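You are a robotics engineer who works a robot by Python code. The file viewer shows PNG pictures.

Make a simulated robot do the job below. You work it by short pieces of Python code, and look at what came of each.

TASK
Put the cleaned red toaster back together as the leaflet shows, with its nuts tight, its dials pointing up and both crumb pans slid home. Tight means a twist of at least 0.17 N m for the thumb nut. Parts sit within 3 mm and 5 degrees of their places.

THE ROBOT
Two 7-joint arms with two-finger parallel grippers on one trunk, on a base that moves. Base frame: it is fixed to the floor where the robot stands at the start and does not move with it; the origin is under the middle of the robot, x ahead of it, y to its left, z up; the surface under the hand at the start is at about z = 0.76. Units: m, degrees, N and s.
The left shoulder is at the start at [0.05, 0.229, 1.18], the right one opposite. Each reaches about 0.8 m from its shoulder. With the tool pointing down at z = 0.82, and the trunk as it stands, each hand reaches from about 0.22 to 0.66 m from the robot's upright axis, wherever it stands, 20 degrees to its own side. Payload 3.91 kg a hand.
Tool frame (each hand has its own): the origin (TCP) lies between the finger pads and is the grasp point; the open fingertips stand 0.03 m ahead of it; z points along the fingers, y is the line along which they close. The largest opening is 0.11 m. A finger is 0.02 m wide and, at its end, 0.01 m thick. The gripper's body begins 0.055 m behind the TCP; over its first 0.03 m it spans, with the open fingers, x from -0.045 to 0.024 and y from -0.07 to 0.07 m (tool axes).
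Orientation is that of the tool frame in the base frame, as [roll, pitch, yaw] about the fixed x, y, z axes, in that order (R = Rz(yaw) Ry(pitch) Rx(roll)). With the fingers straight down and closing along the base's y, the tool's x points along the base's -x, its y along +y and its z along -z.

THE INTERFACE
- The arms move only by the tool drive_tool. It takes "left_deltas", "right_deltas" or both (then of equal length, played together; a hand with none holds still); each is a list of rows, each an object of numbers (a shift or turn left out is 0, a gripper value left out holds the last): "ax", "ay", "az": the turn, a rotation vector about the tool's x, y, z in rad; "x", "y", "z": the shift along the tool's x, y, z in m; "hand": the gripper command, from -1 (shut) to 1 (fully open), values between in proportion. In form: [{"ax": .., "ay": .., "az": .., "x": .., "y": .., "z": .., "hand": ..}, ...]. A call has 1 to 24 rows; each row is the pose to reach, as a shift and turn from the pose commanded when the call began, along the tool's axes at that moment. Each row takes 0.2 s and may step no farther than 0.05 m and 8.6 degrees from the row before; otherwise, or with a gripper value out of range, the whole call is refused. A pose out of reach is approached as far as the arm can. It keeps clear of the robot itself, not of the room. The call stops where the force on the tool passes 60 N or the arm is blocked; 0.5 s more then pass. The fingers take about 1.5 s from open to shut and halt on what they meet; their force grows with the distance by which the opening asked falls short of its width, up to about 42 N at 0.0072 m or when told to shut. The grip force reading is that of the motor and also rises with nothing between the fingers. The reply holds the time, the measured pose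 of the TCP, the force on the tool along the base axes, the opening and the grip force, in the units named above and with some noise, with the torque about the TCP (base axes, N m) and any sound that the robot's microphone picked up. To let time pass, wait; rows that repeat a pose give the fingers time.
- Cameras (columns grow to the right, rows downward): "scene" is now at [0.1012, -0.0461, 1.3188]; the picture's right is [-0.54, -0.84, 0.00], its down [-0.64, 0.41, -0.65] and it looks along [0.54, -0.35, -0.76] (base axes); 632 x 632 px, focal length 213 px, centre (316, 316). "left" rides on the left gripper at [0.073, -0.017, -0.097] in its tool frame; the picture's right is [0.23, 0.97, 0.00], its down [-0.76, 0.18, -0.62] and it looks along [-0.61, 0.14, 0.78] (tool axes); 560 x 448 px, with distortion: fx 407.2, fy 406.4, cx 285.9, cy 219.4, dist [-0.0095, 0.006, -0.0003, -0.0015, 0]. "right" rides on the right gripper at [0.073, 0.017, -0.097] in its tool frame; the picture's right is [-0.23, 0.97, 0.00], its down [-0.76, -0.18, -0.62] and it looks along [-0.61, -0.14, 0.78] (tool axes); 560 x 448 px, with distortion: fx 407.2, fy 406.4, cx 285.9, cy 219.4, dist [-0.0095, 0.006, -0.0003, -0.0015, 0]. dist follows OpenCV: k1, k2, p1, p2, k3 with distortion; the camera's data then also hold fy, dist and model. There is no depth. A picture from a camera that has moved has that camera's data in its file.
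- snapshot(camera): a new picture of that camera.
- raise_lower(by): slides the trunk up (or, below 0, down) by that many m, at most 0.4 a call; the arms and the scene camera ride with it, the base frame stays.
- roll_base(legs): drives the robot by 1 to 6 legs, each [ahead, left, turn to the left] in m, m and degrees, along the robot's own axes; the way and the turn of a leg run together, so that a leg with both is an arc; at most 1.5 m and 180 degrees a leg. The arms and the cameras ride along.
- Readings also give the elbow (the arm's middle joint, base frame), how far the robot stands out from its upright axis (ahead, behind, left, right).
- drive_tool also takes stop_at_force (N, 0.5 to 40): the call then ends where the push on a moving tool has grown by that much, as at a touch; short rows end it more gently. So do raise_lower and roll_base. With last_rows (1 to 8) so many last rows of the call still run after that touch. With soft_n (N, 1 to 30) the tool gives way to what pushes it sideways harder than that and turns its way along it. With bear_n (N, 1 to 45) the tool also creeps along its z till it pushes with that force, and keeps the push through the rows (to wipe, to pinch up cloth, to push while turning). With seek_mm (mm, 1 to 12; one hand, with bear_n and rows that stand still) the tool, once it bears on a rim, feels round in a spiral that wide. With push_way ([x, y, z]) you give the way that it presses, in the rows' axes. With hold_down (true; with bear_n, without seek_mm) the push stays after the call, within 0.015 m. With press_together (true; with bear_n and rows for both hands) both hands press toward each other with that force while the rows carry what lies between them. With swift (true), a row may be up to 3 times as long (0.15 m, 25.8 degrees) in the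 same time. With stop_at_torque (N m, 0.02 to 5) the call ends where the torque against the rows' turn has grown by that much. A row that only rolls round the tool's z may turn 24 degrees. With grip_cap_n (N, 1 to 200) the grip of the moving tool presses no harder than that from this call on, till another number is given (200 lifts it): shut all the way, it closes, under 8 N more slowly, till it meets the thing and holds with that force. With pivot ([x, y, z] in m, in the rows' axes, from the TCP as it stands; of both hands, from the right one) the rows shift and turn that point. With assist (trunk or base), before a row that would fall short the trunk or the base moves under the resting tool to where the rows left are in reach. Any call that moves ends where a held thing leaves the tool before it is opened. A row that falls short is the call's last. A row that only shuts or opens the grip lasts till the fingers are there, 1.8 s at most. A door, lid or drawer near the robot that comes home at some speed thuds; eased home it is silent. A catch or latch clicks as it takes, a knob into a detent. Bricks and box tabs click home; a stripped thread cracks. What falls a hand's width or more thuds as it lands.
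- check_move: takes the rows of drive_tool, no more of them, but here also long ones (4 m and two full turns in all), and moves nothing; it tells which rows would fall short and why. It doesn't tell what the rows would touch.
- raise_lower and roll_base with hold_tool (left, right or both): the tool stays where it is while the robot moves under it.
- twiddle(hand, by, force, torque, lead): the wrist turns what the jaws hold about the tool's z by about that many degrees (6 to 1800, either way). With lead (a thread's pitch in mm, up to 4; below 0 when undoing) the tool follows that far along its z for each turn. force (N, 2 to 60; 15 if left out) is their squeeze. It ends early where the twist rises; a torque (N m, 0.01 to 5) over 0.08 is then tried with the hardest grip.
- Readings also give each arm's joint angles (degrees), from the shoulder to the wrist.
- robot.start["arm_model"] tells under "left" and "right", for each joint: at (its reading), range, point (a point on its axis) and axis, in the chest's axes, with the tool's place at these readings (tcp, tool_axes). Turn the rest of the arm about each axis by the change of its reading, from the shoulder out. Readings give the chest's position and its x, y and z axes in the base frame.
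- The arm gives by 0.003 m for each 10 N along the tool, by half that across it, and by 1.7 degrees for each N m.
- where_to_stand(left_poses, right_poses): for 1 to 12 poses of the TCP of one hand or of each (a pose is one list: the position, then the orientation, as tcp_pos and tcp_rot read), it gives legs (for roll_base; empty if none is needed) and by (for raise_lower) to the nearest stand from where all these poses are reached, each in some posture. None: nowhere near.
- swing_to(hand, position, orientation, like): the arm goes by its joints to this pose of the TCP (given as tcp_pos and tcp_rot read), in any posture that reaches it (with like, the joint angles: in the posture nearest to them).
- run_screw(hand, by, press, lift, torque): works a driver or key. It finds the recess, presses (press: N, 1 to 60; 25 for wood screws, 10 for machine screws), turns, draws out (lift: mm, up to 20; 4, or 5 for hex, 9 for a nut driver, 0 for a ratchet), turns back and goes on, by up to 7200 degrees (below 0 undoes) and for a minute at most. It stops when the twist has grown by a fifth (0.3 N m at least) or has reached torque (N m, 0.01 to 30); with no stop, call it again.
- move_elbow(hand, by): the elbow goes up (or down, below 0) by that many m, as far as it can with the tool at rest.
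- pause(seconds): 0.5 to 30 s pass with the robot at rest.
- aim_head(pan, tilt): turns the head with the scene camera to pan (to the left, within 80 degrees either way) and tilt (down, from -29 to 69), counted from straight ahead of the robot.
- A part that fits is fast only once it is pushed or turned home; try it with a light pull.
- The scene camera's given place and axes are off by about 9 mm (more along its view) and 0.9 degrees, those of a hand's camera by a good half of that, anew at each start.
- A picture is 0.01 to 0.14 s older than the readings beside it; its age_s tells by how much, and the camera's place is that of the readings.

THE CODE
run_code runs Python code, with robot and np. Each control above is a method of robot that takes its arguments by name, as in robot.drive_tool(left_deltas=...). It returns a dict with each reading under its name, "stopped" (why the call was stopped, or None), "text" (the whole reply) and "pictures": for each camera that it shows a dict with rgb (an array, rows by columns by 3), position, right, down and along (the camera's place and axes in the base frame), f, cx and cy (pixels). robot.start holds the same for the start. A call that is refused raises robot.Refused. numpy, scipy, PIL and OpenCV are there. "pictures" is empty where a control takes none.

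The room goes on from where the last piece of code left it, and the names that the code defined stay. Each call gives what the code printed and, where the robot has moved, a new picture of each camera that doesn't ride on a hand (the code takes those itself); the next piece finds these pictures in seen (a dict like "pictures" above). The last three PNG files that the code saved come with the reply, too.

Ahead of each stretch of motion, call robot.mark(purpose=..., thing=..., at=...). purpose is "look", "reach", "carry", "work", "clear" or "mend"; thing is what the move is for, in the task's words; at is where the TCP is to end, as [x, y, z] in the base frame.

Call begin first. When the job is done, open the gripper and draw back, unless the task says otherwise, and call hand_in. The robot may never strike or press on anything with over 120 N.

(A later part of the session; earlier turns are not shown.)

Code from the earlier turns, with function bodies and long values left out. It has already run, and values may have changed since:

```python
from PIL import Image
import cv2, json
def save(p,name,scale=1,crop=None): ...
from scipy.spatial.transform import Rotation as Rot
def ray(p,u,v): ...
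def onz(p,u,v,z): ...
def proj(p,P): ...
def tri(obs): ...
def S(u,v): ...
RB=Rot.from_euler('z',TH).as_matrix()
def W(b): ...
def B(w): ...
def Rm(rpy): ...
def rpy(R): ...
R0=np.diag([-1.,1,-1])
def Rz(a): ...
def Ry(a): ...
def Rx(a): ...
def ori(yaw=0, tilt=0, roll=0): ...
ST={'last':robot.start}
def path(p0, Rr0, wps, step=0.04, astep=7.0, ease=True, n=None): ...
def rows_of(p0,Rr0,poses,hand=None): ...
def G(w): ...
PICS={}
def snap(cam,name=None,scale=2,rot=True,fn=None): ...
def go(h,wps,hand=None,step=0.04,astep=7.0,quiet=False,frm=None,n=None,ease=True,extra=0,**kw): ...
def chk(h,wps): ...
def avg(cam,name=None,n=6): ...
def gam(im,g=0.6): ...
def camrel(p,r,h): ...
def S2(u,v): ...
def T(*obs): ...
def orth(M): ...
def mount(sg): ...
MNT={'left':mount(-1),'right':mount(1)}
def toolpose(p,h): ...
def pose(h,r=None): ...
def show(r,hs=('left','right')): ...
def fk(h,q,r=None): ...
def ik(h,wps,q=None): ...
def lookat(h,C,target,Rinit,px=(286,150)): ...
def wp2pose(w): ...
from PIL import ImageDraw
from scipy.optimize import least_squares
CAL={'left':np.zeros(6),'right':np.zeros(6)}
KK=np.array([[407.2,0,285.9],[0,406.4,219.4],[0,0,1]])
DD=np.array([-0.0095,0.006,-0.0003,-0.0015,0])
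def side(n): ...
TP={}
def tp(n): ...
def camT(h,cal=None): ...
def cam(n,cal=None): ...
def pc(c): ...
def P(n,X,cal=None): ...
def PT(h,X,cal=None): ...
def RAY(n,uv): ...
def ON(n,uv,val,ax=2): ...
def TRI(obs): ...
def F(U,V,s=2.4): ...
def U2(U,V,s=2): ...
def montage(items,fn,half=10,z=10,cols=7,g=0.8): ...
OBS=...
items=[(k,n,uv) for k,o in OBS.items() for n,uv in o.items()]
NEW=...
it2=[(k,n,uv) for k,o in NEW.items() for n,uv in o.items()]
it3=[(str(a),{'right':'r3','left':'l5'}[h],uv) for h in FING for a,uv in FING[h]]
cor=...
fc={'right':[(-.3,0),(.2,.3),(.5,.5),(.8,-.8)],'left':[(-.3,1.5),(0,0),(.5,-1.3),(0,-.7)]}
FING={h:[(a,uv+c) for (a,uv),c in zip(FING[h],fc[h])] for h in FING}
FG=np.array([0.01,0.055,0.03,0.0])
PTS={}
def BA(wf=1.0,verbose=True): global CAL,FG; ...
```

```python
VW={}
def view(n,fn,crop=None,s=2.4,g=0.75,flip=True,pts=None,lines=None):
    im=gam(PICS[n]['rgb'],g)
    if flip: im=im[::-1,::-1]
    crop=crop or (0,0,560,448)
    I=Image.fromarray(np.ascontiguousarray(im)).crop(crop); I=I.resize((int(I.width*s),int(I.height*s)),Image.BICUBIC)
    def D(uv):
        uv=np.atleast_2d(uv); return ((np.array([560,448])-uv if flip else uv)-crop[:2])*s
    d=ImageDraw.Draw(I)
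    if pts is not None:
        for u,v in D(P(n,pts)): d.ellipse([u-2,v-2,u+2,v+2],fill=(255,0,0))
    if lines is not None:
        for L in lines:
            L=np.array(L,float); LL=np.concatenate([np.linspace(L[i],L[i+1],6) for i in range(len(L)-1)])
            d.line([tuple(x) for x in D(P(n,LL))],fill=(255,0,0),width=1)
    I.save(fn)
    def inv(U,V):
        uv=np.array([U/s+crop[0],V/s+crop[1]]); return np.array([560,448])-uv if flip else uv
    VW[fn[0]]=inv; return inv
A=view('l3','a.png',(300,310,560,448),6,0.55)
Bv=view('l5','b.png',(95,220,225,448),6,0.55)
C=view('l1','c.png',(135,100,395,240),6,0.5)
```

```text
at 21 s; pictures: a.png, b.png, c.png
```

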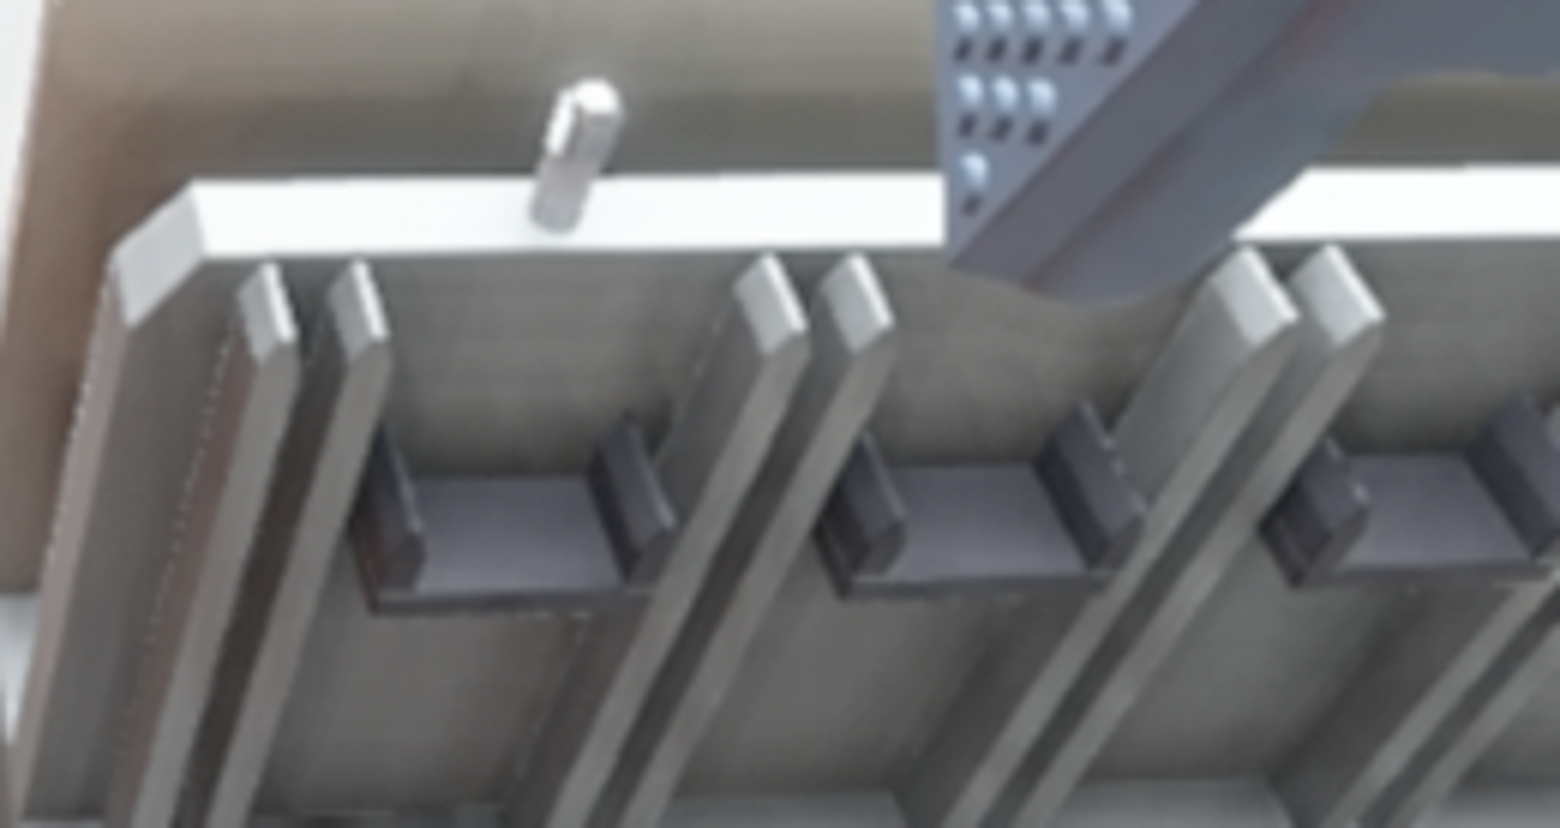

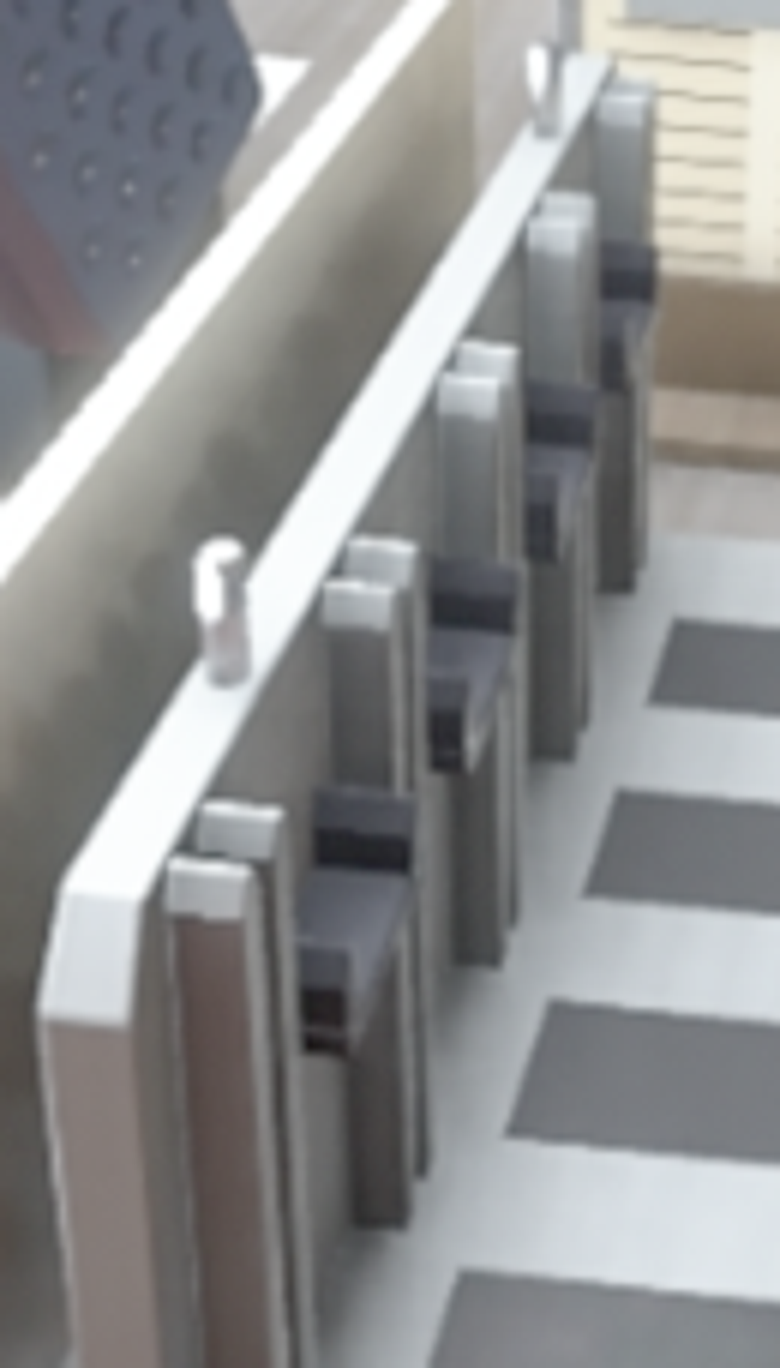

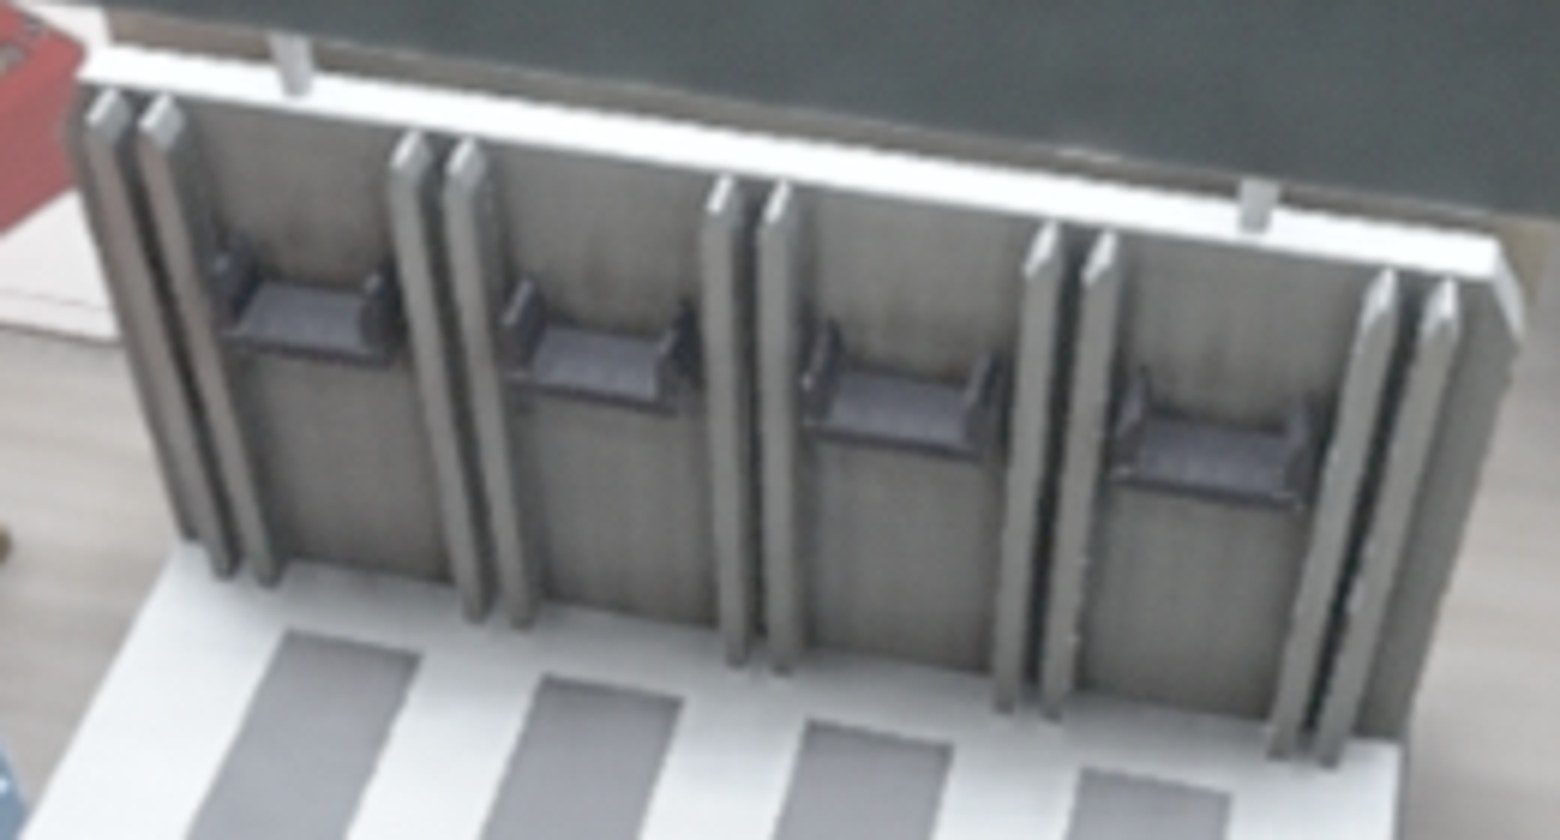

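```python
def add(k,**o): OBS.setdefault(k,{}).update(o)
af=[(288,342),(381,338),(798,330),(886,326),(1293,318),(1378,316)]
aw=[(268,262),(358,260),(770,254),(856,252),(1250,247),(1331,244)]
bf=[(252,866),(281,808),(392,586),(413,543),(498,378),(516,345)]
bw=[(168,857),(200,801),(325,579),(349,537),(440,372),(460,340)]
cw=[(112,90),(166,95),(415,131),(469,138),(728,174),(783,181),(1050,222),(1107,230),(1388,270),(1448,279)]
for i in range(6):
    add(f'rbf{i}',l3=A(*af[i]),l5=Bv(*bf[i])); add(f'rbw{i}',l3=A(*aw[i]),l5=Bv(*bw[i]))
for i in range(10): add(f'rbw{i}',l1=C(*cw[i]))
add('wBLi',l3=A(207,260),l5=Bv(140,897),l1=C(78,82)); add('wBL',l3=A(190,182),l5=Bv(64,888),l1=C(97,45))
add('wBR',l1=C(1496,238),l5=Bv(567,53)); add('wBRi',l1=C(1497,279),l5=Bv(614,59))
add('sbBL',l3=A(555,215),l5=Bv(229,675),l1=C(296,88)); add('sbBR',l5=Bv(547,130),l1=C(1254,224))
add('bk0b',l3=A(590,476),l5=Bv(312,868),l1=C(362,296)); add('bk0f',l3=A(627,585),l5=Bv(411,879),l1=C(356,337))
BA(verbose=False)
def pp(*pre):
    for k in PTS:
        if k.startswith(pre): print(k,PTS[k],{n:tuple(np.round(P(n,PTS[k])[0]-uv,1).tolist()) for n,uv in OBS[k].items()})
pp('rb','wB','s','bk','r2','d')
```

```text
left [-5.995   4.2503 10.5795] [ 0.1546  0.3929 -0.2615] sd [0.3324 0.2087 0.5672] [0.0361 0.0466 0.0325]
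right [ 2.4206  0.906  -1.1712] [ 0.2602 -0.1678  0.1392] sd [0.4249 0.3086 0.6426] [0.0595 0.0559 0.0541]
FG [0.0095 0.0551 0.0309 0.0011] rms 0.425217523309783
right [[0.5, -1.1], [0.1, 0.1], [0.0, 0.6], [-0.2, -0.2]]
left [[-0.9, 0.5], [-1.1, -1.0], [-0.7, -0.1], [0.0, 0.8]]
r2a [ 0.5909 -0.7359  0.7727] {'r3': (-0.1, 0.2), 'r2': (-0.3, -0.1), 'r1': (-0.2, 0.0)}
r2b [ 0.6126 -0.7353  0.7748] {'r3': (-0.1, 0.1), 'r2': (0.1, -0.0), 'r1': (-0.5, -0.1)}
r2d [ 0.6098 -0.5614  0.7735] {'r2': (-0.0, -0.2), 'r1': (0.0, 0.2)}
sFR [ 0.5199 -0.2019  0.9241] {'r0': (-0.0, -0.3), 'l1': (0.1, 0.1), 'l5': (0.9, 0.0), 'l4': (-0.6, 0.3)}
sFL [ 0.518  -0.0347  0.9289] {'l5': (0.0, -0.0), 'l4': (-0.0, 0.0)}
sBL [ 0.7011 -0.0366  0.926 ] {'l5': (0.8, 0.2), 'l4': (-0.8, 0.0), 'l3': (0.0, -0.2)}
sBR [ 0.7022 -0.1881  0.9285] {'l5': (0.3, 0.1), 'l4': (-0.5, -0.2)}
d1b [ 0.6818 -0.2138  0.7901] {'l5': (0.7, 0.0), 'l4': (-0.4, 0.2), 'l1': (-0.3, -0.2), 'r0': (0.6, -0.1)}
d1c [ 0.681  -0.1847  0.7908] {'l5': (0.6, 0.2), 'l4': (-0.4, 0.0), 'l1': (-0.2, -0.1), 'r0': (0.4, -0.2)}
d2b [ 0.6809 -0.1605  0.7905] {'l5': (0.5, 0.4), 'l4': (-0.1, -0.1), 'l1': (-0.2, -0.2), 'r0': (0.5, -0.2)}
d2c [ 0.6804 -0.1302  0.7911] {'l5': (0.3, 0.1), 'l4': (-0.3, 0.1), 'l1': (-0.4, -0.4), 'r0': (0.7, 0.2)}
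d3b [ 0.6795 -0.1061  0.7915] {'l5': (0.6, -0.0), 'l4': (-0.3, 0.3), 'l1': (-0.1, -0.3), 'r0': (0.4, -0.1)}
d3c [ 0.6793 -0.0767  0.7913] {'l5': (0.7, -0.0), 'l4': (-0.5, 0.3), 'l1': (-0.2, -0.2), 'r0': (0.4, -0.1)}
d4b [ 0.6791 -0.052   0.7914] {'l5': (0.6, 0.3), 'l4': (-0.5, -0.2), 'l1': (-0.1, -0.2), 'r0': (0.4, -0.0)}
d1f [ 0.544  -0.2048  0.7987] {'l5': (-0.0, 0.1), 'l4': (0.0, -0.1)}
d3f [ 0.5414 -0.072   0.7986] {'l5': (0.1, -0.1), 'l4': (-0.1, 0.2)}
wBL [0.7058 0.0014 0.9072] {'l5': (1.9, -0.1), 'l4': (-1.4, 0.9), 'l3': (0.1, -0.1), 'l1': (0.1, -0.5)}
rbf0 [ 0.6861 -0.0051  0.9073] {'l3': (-0.0, 0.1), 'l5': (-0.1, -0.1)}
rbw0 [ 0.6959 -0.0054  0.9069] {'l3': (-0.4, -0.1), 'l5': (0.2, -0.2), 'l1': (0.3, 0.1)}
rbf1 [ 0.6863 -0.0146  0.9075] {'l3': (-0.0, 0.0), 'l5': (-0.0, -0.0)}
rbw1 [ 0.6962 -0.0149  0.9069] {'l3': (-0.4, -0.0), 'l5': (0.4, -0.0), 'l1': (0.5, -0.2)}
rbf2 [ 0.6873 -0.0583  0.9072] {'l3': (-0.0, 0.1), 'l5': (-0.1, -0.1)}
rbw2 [ 0.697  -0.0594  0.9065] {'l3': (-0.3, -0.1), 'l5': (0.4, 0.1), 'l1': (0.3, -0.2)}
rbf3 [ 0.6873 -0.0674  0.9077] {'l3': (-0.0, 0.1), 'l5': (-0.1, -0.1)}
rbw3 [ 0.6971 -0.0688  0.9067] {'l3': (-0.3, -0.1), 'l5': (0.6, 0.0), 'l1': (0.4, -0.2)}
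rbf4 [ 0.6883 -0.1121  0.9073] {'l3': (-0.0, 0.0), 'l5': (-0.0, -0.0)}
rbw4 [ 0.698  -0.1132  0.9064] {'l3': (-0.3, 0.1), 'l5': (0.4, -0.0), 'l1': (0.4, -0.3)}
rbf5 [ 0.6879 -0.1208  0.9081] {'l3': (-0.0, 0.0), 'l5': (-0.0, -0.0)}
rbw5 [ 0.698  -0.1224  0.9068] {'l3': (-0.5, 0.0), 'l5': (0.8, -0.1), 'l1': (0.5, -0.2)}
wBLi [0.6963 0.001  0.9068] {'l3': (-0.3, 0.1), 'l5': (0.1, -0.2), 'l1': (0.3, -0.1)}
wBR [ 0.7098 -0.2371  0.9071] {'l1': (0.2, -0.5), 'l5': (0.3, 0.6)}
wBRi [ 0.7006 -0.238   0.9065] {'l1': (0.2, -0.5), 'l5': (0.3, 0.7)}
sbBL [ 0.7012 -0.0369  0.9077] {'l3': (-0.0, -0.0), 'l5': (0.4, 0.4), 'l1': (0.3, -0.7)}
sbBR [ 0.7038 -0.1991  0.9078] {'l5': (0.2, 0.3), 'l1': (0.1, -0.3)}
bk0b [ 0.6949 -0.0464  0.87  ] {'l3': (2.6, -0.0), 'l5': (-0.5, 0.5), 'l1': (-0.9, -0.0)}
bk0f [ 0.6827 -0.0485  0.8686] {'l3': (0.6, 0.1), 'l5': (-0.0, 1.1), 'l1': (-0.0, -2.0)}
at 21 s; pictures: none, as the robot has not moved
```

```python
def cur(h):
    p,R=pose(h); return B(p),R
def grip(h,w,cap=None,quiet=False):
    kw={} if cap is None else dict(grip_cap_n=cap)
    r=robot.drive_tool(**{h+'_deltas':[dict(hand=G(w))]},**kw); ST['last']=r
    if not quiet: show(r,(h,))
    return r
def mark(pu,th,at): robot.mark(purpose=pu,thing=th,at=[float(x) for x in W(at)])
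c=np.array([0.6005,-0.6485]); Rg=ori(90.9,-25)
tg=np.array([c[0],c[1]+0.0085,0.7985])
mark('reach','rail',tg)
r=go('right',[(tg+[0,0,0.03],Rg)],hand=G(0.042))
avg('right','r4',3)
def rect(c,yaw,L,Wd,z):
    d=np.array([np.cos(np.radians(yaw)),np.sin(np.radians(yaw))]);e=np.array([-d[1],d[0]])
    return [list(np.array(c[:2])+a*L/2*d+b*Wd/2*e)+[z] for a,b in((1,1),(1,-1),(-1,-1),(-1,1),(1,1))]
view('r4','a.png',lines=[rect(c,90.9,0.174,0.022,0.7735)])
```

```text
right B [ 0.6011 -0.639   0.8301] rot [-0.19 24.97 90.85] F [-0.2 -0.2  0.9] M [ 0.01  0.01 -0.02] w 0.0426 gf 0.2 q [59.5, 46.6, -62.7, 80.9, -133.1, 102.1, 116.0]
  > right joints allow a turn about the tool's z of: [70.0, -300.0]
at 22 s; pictures: scene, a.png
```

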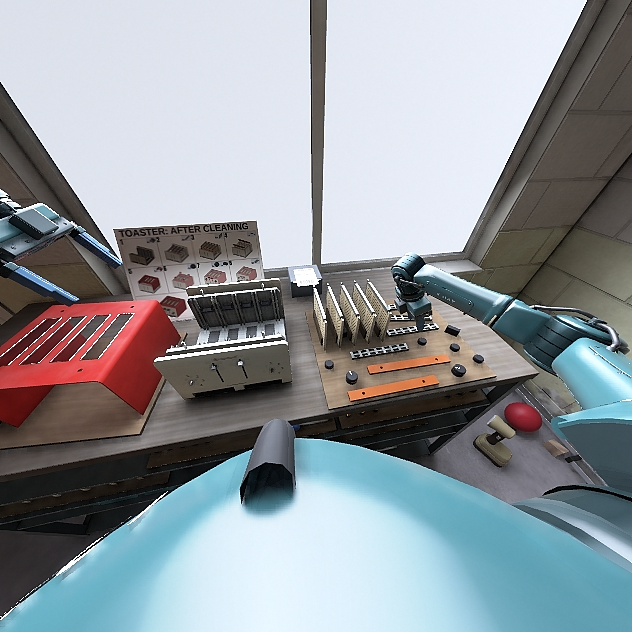

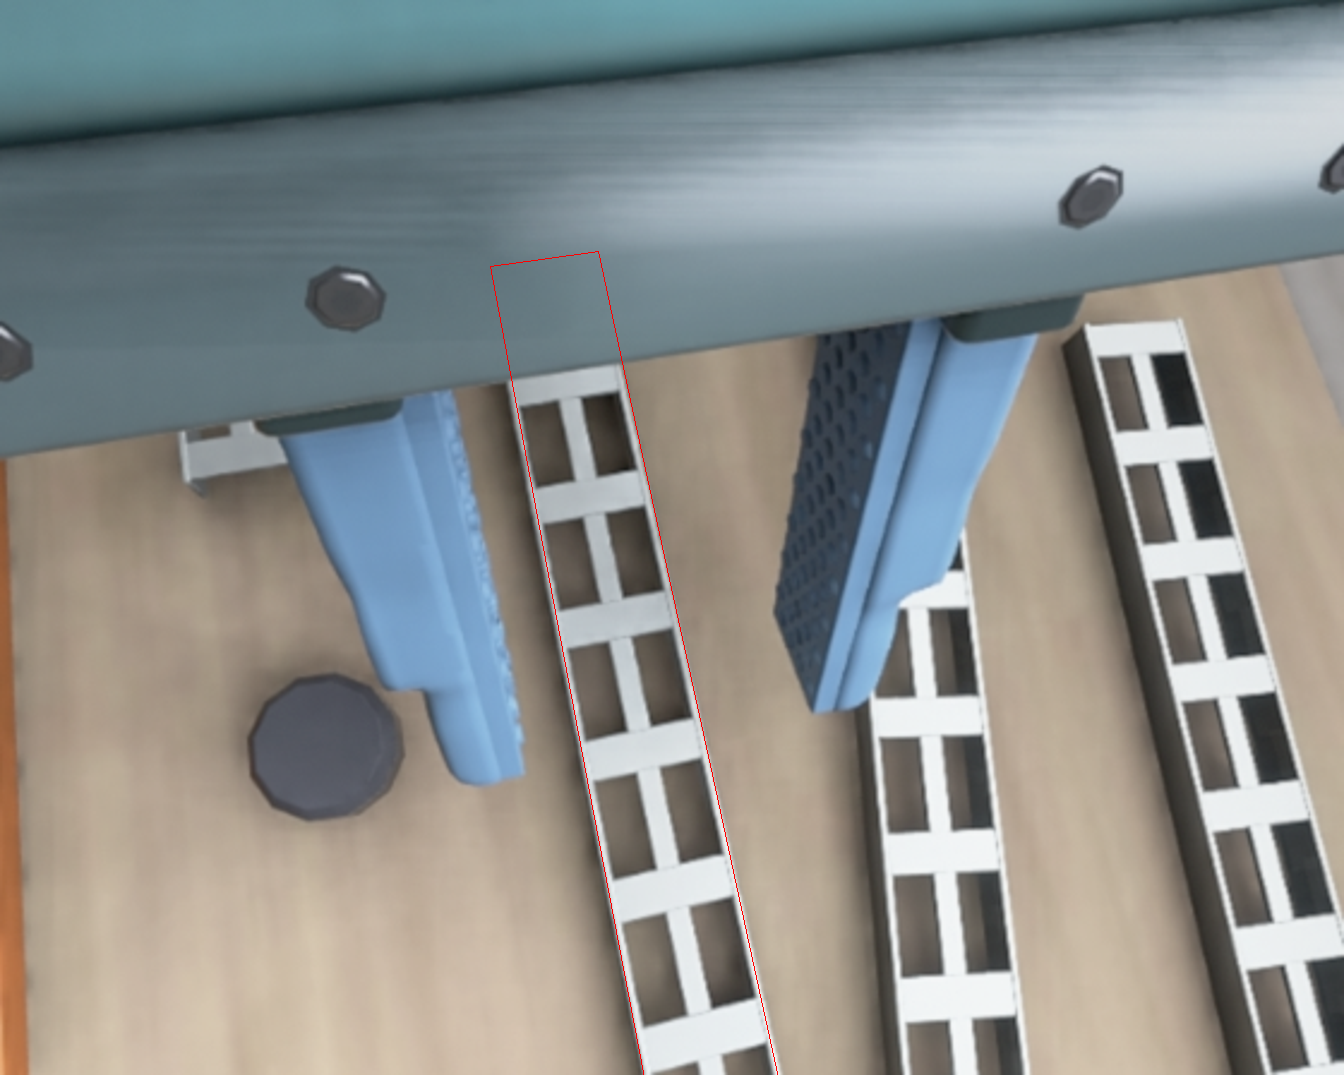

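```python
r=go('right',[(tg,Rg)],step=0.015)
r=grip('right',0,cap=35)
GR=cur('right'); avg('right','r5',3)
mark('carry','rail',[0.6,-0.2,0.97])
r=go('right',[(tg+[0,-0.005,0.08],Rg)])
avg('right','r6',3)
view('r5','a.png',lines=[rect(c,90.9,0.174,0.022,0.7735)])
def held(Xs,G0,h='right'):
    p,R=cur(h); p0,R0_=G0; M=RB.T@R@R0_.T@RB
    return (np.array(Xs)-p0)@M.T+p
view('r6','b.png',lines=[held(rect(c,90.9,0.174,0.022,0.7735),GR)])
```

```text
right B [ 0.5992 -0.6402  0.8012] rot [ 0.2  25.02 90.84] F [-1.7 -0.7  8.9] M [-0.03 -0.1   0.01] w 0.0421 gf 0.1 q [57.2, 45.4, -63.6, 78.0, -134.4, 98.6, 116.1]
  > right joints allow a turn about the tool's z of: [70.0, -300.0]
right B [ 0.6006 -0.6392  0.8014] rot [ 0.17 24.91 90.78] F [-2.5  0.4  7.8] M [-0.05 -0.06 -0.01] w 0.0209 gf 33.0 q [57.2, 45.4, -63.5, 78.0, -134.3, 98.6, 116.1]
  > right joints allow a turn about the tool's z of: [70.0, -300.0]
right B [ 0.5994 -0.6489  0.8749] rot [ 0.19 24.73 90.9 ] F [0.9 0.2 0.3] M [0.06 0.01 0.02] w 0.0209 gf 33.0 q [65.1, 49.4, -63.3, 83.2, -129.1, 106.4, 114.3]
  > right joints allow a turn about the tool's z of: [70.0, -290.0]
at 26 s; pictures: scene, a.png, b.png
```

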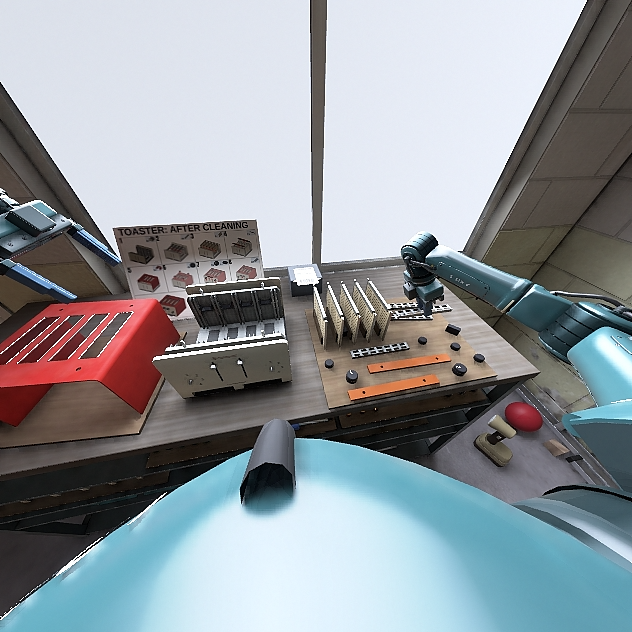

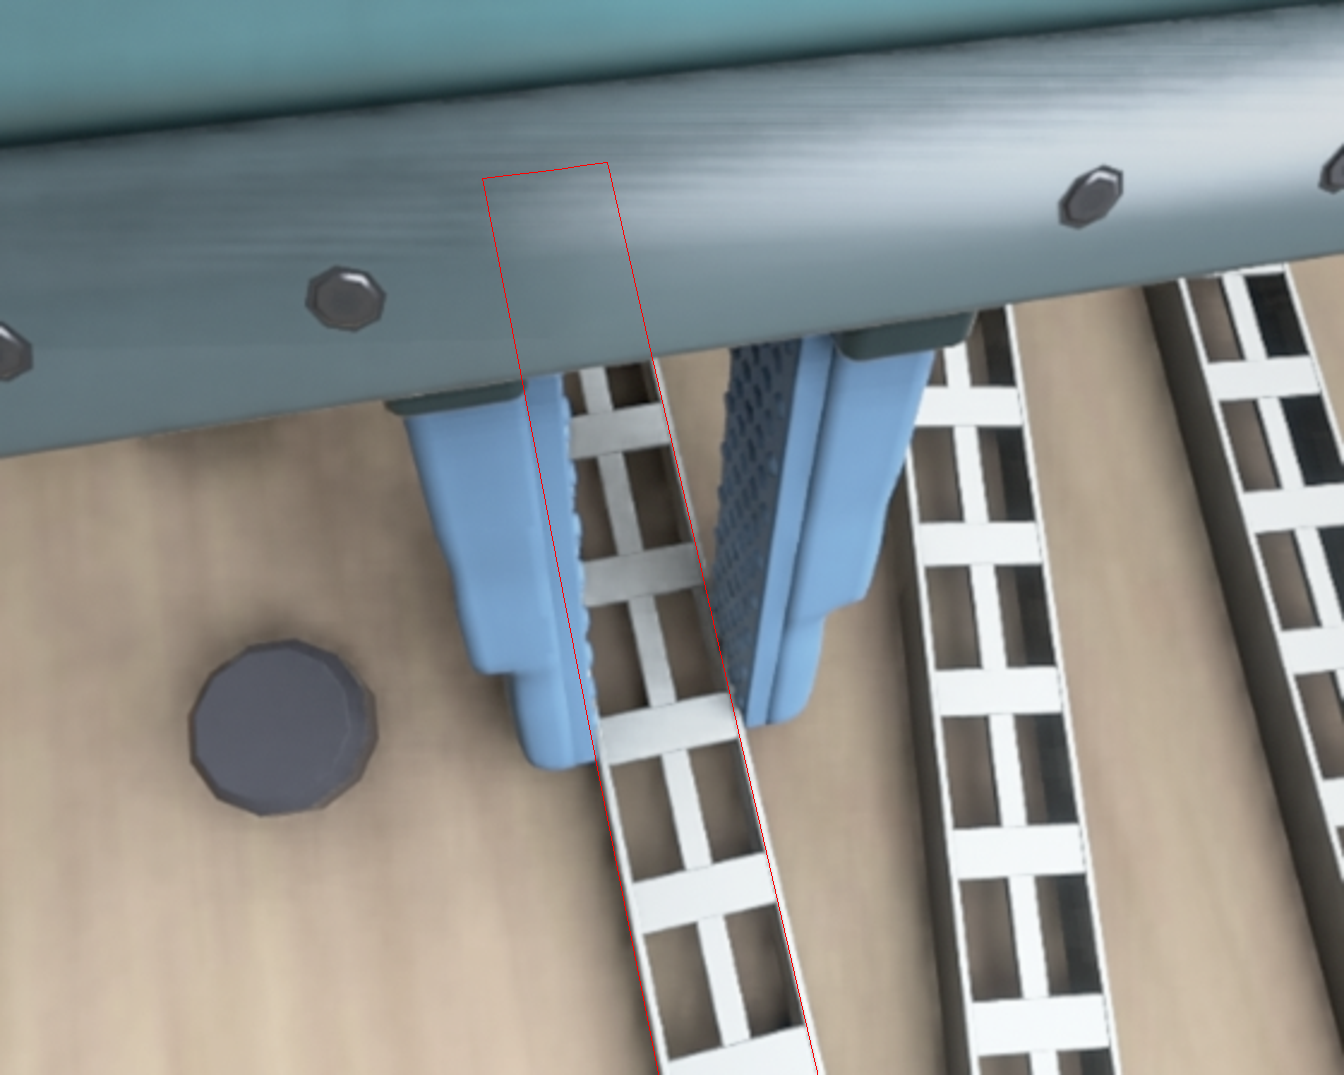

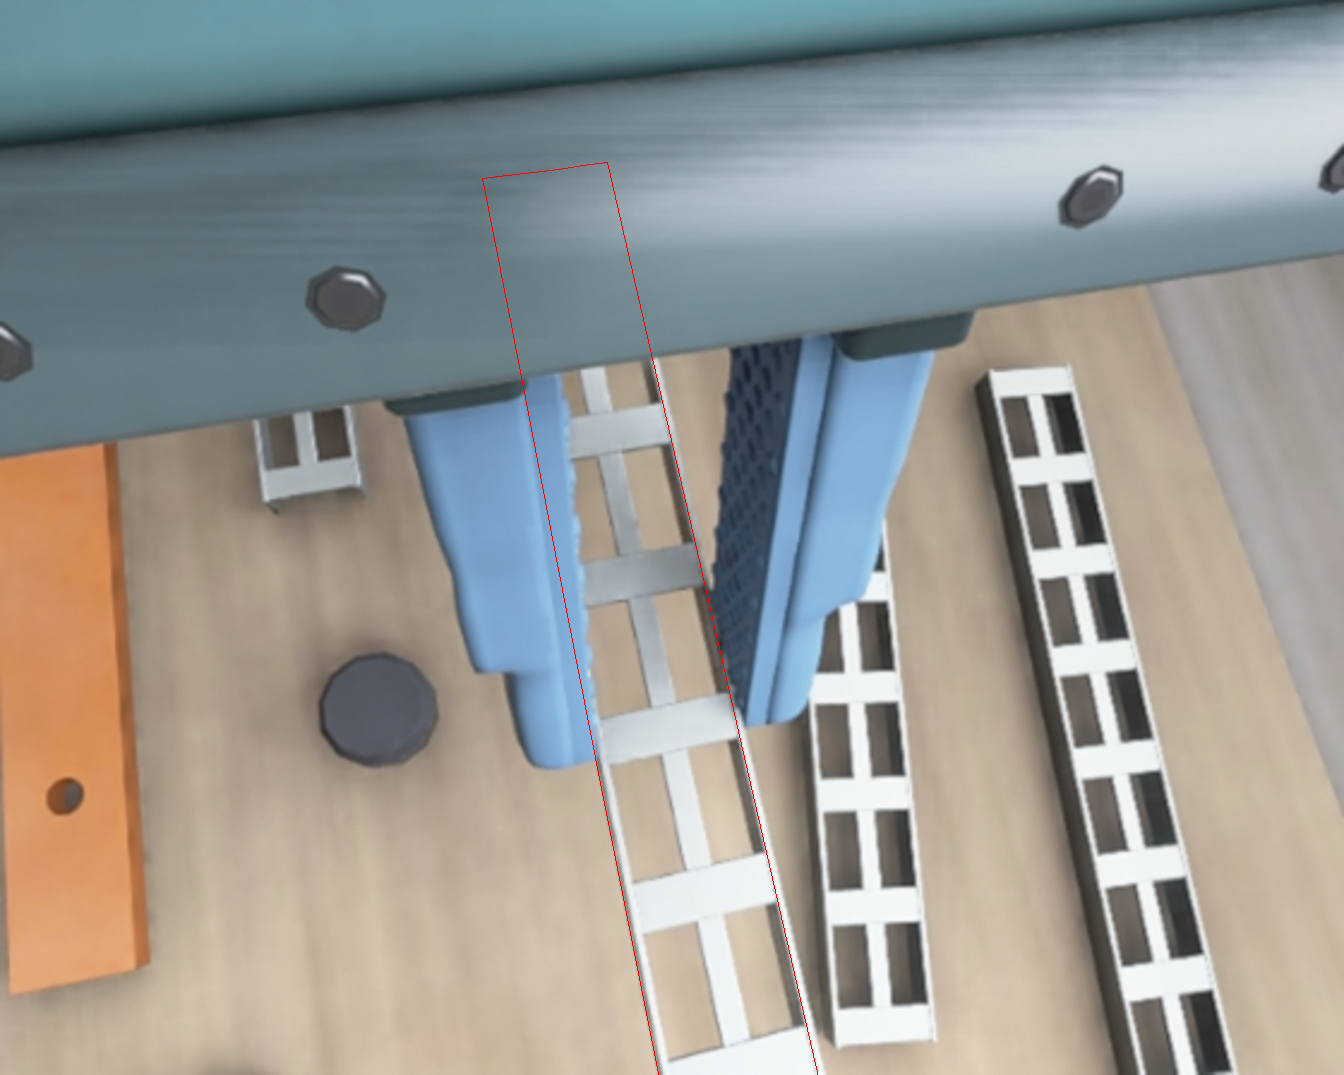

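```python
def holdrec(center,yaw,G0):
    # pose of the held thing in the tool frame
    p0,R0_=G0; Rt=RB.T@R0_; return Rt.T@(np.array(center)-p0),Rt.T@Rz(yaw)
def toolfor(H,center,yaw=0,Ro=None):
    Ro=Rz(yaw) if Ro is None else Ro
    Rt=Ro@H[1].T; return np.array(center)-Rt@H[0],RB@Rt
H=holdrec([0.6010,-0.6485,0.7735],90.8,GR); print(H[0])
t1=toolfor(H,[0.611,-0.2005,1.04],181)
wp=[([0.6,-0.62,0.97],ori(105,-25)),([0.6,-0.45,1.04],ori(140,-25)),t1]
print(ik('right',wp))
mark('carry','rail',toolfor(H,[0.611,-0.2005,0.878],181)[0])
r=go('right',wp)
avg('right','r7',4); view('r7','a.png'); avg('left','l6',3); view('l6','b.png')
```

```text
[-0.0033 -0.0004  0.0293]
[  91.    1.  -67.   78. -119.  105.   67.]
right B [ 0.6015 -0.1996  1.0666] rot [   0.67   25.09 -178.62] F [ 0.5 -0.5  0.3] M [ 0.02 -0.01  0.  ] w 0.0209 gf 33.3 q [102.4, 4.3, -82.0, 78.8, -103.9, 94.4, 72.0]
  > right joints allow a turn about the tool's z of: [100.0, -240.0]
at 29 s; pictures: scene, a.png, b.png
```

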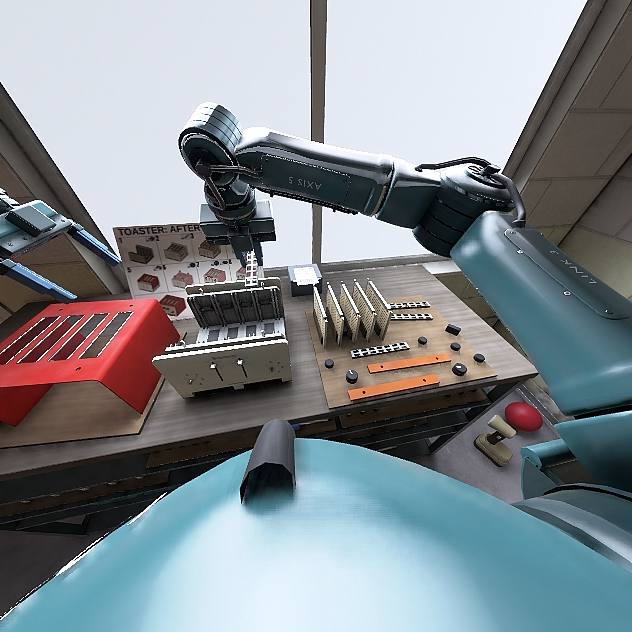

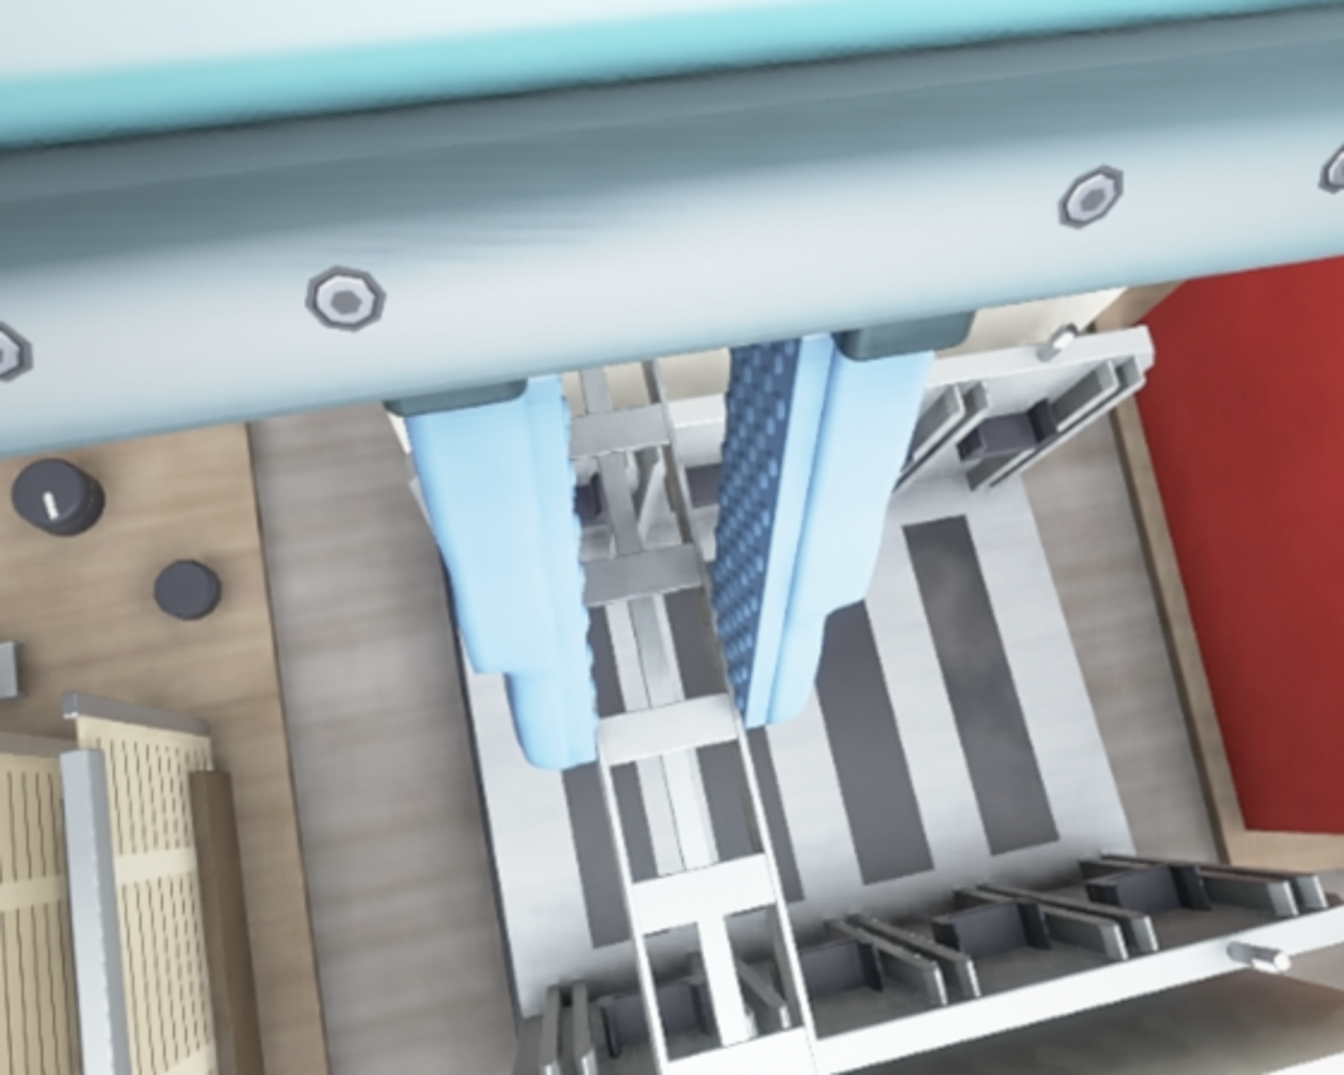

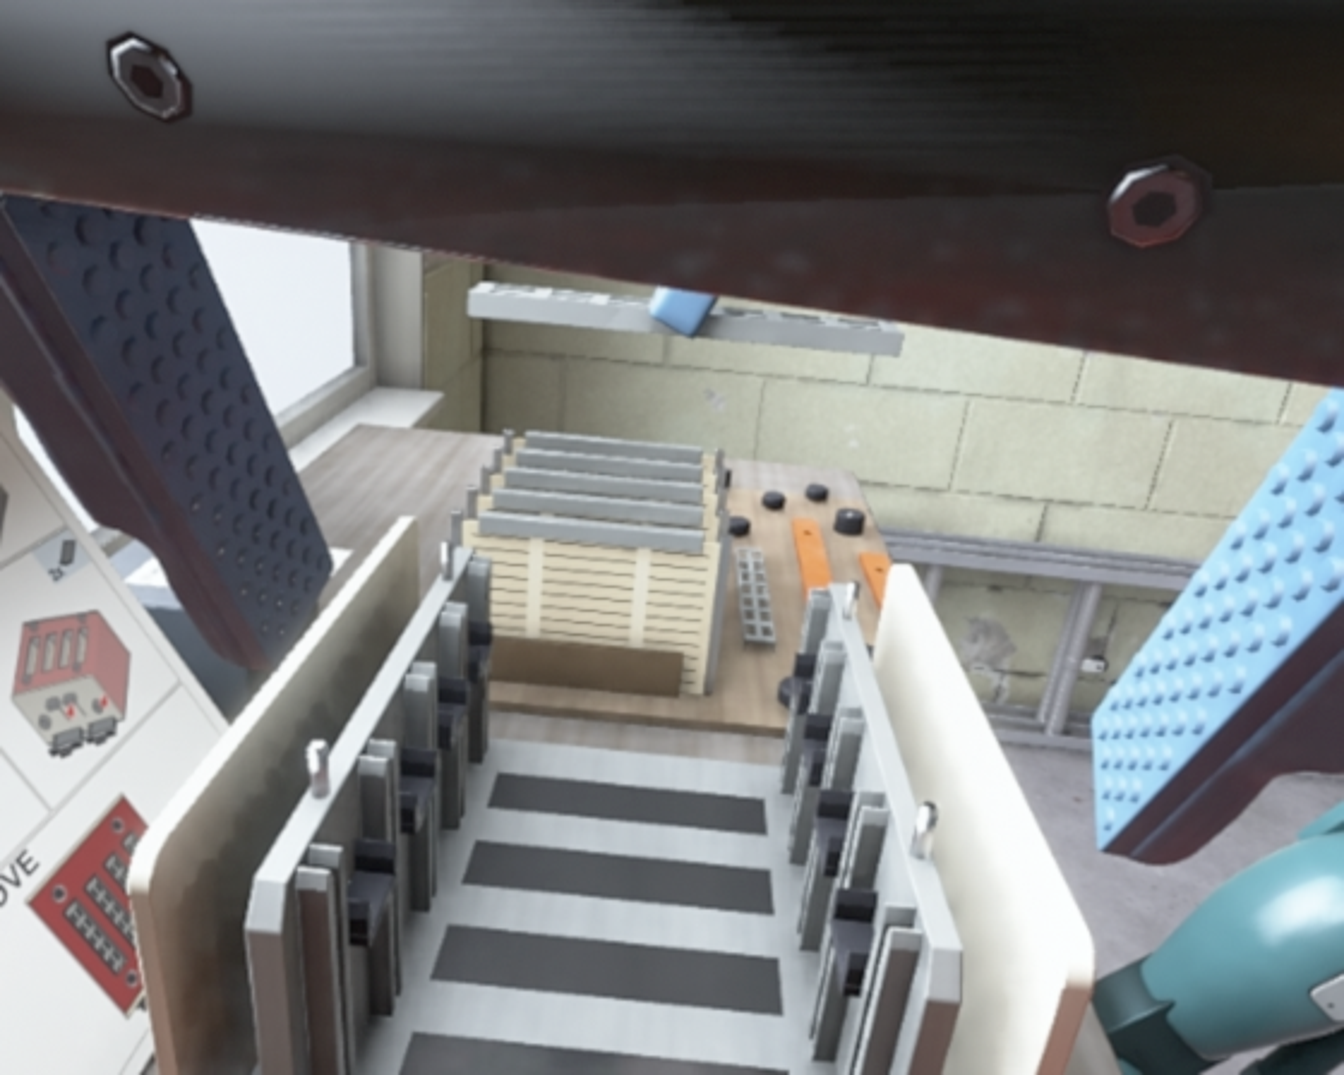

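```python
print(tp('l5')[0],tp('l6')[0],rpy(tp('l5')[1]@R0.T),rpy(tp('l6')[1]@R0.T))
A=view('r7','a.png',(330,330,560,448),6.5,1.0,pts=[PTS[k] for k in PTS if k.startswith(('d','s','rb','w'))])
Bv=view('r7','b.png',(360,110,500,230),8,1.3,pts=[PTS[k] for k in PTS if k.startswith(('d','s','rb','w'))])
C=view('l6','c.png',(300,220,460,448),6,1.0)
```

```text
[0.5975 0.1027 1.0612] [0.5996 0.1044 1.0618] [  2.0222 -29.1901 -99.233 ] [  1.9611 -29.1741 -99.0443]
at 29 s; pictures: a.png, b.png, c.png
```

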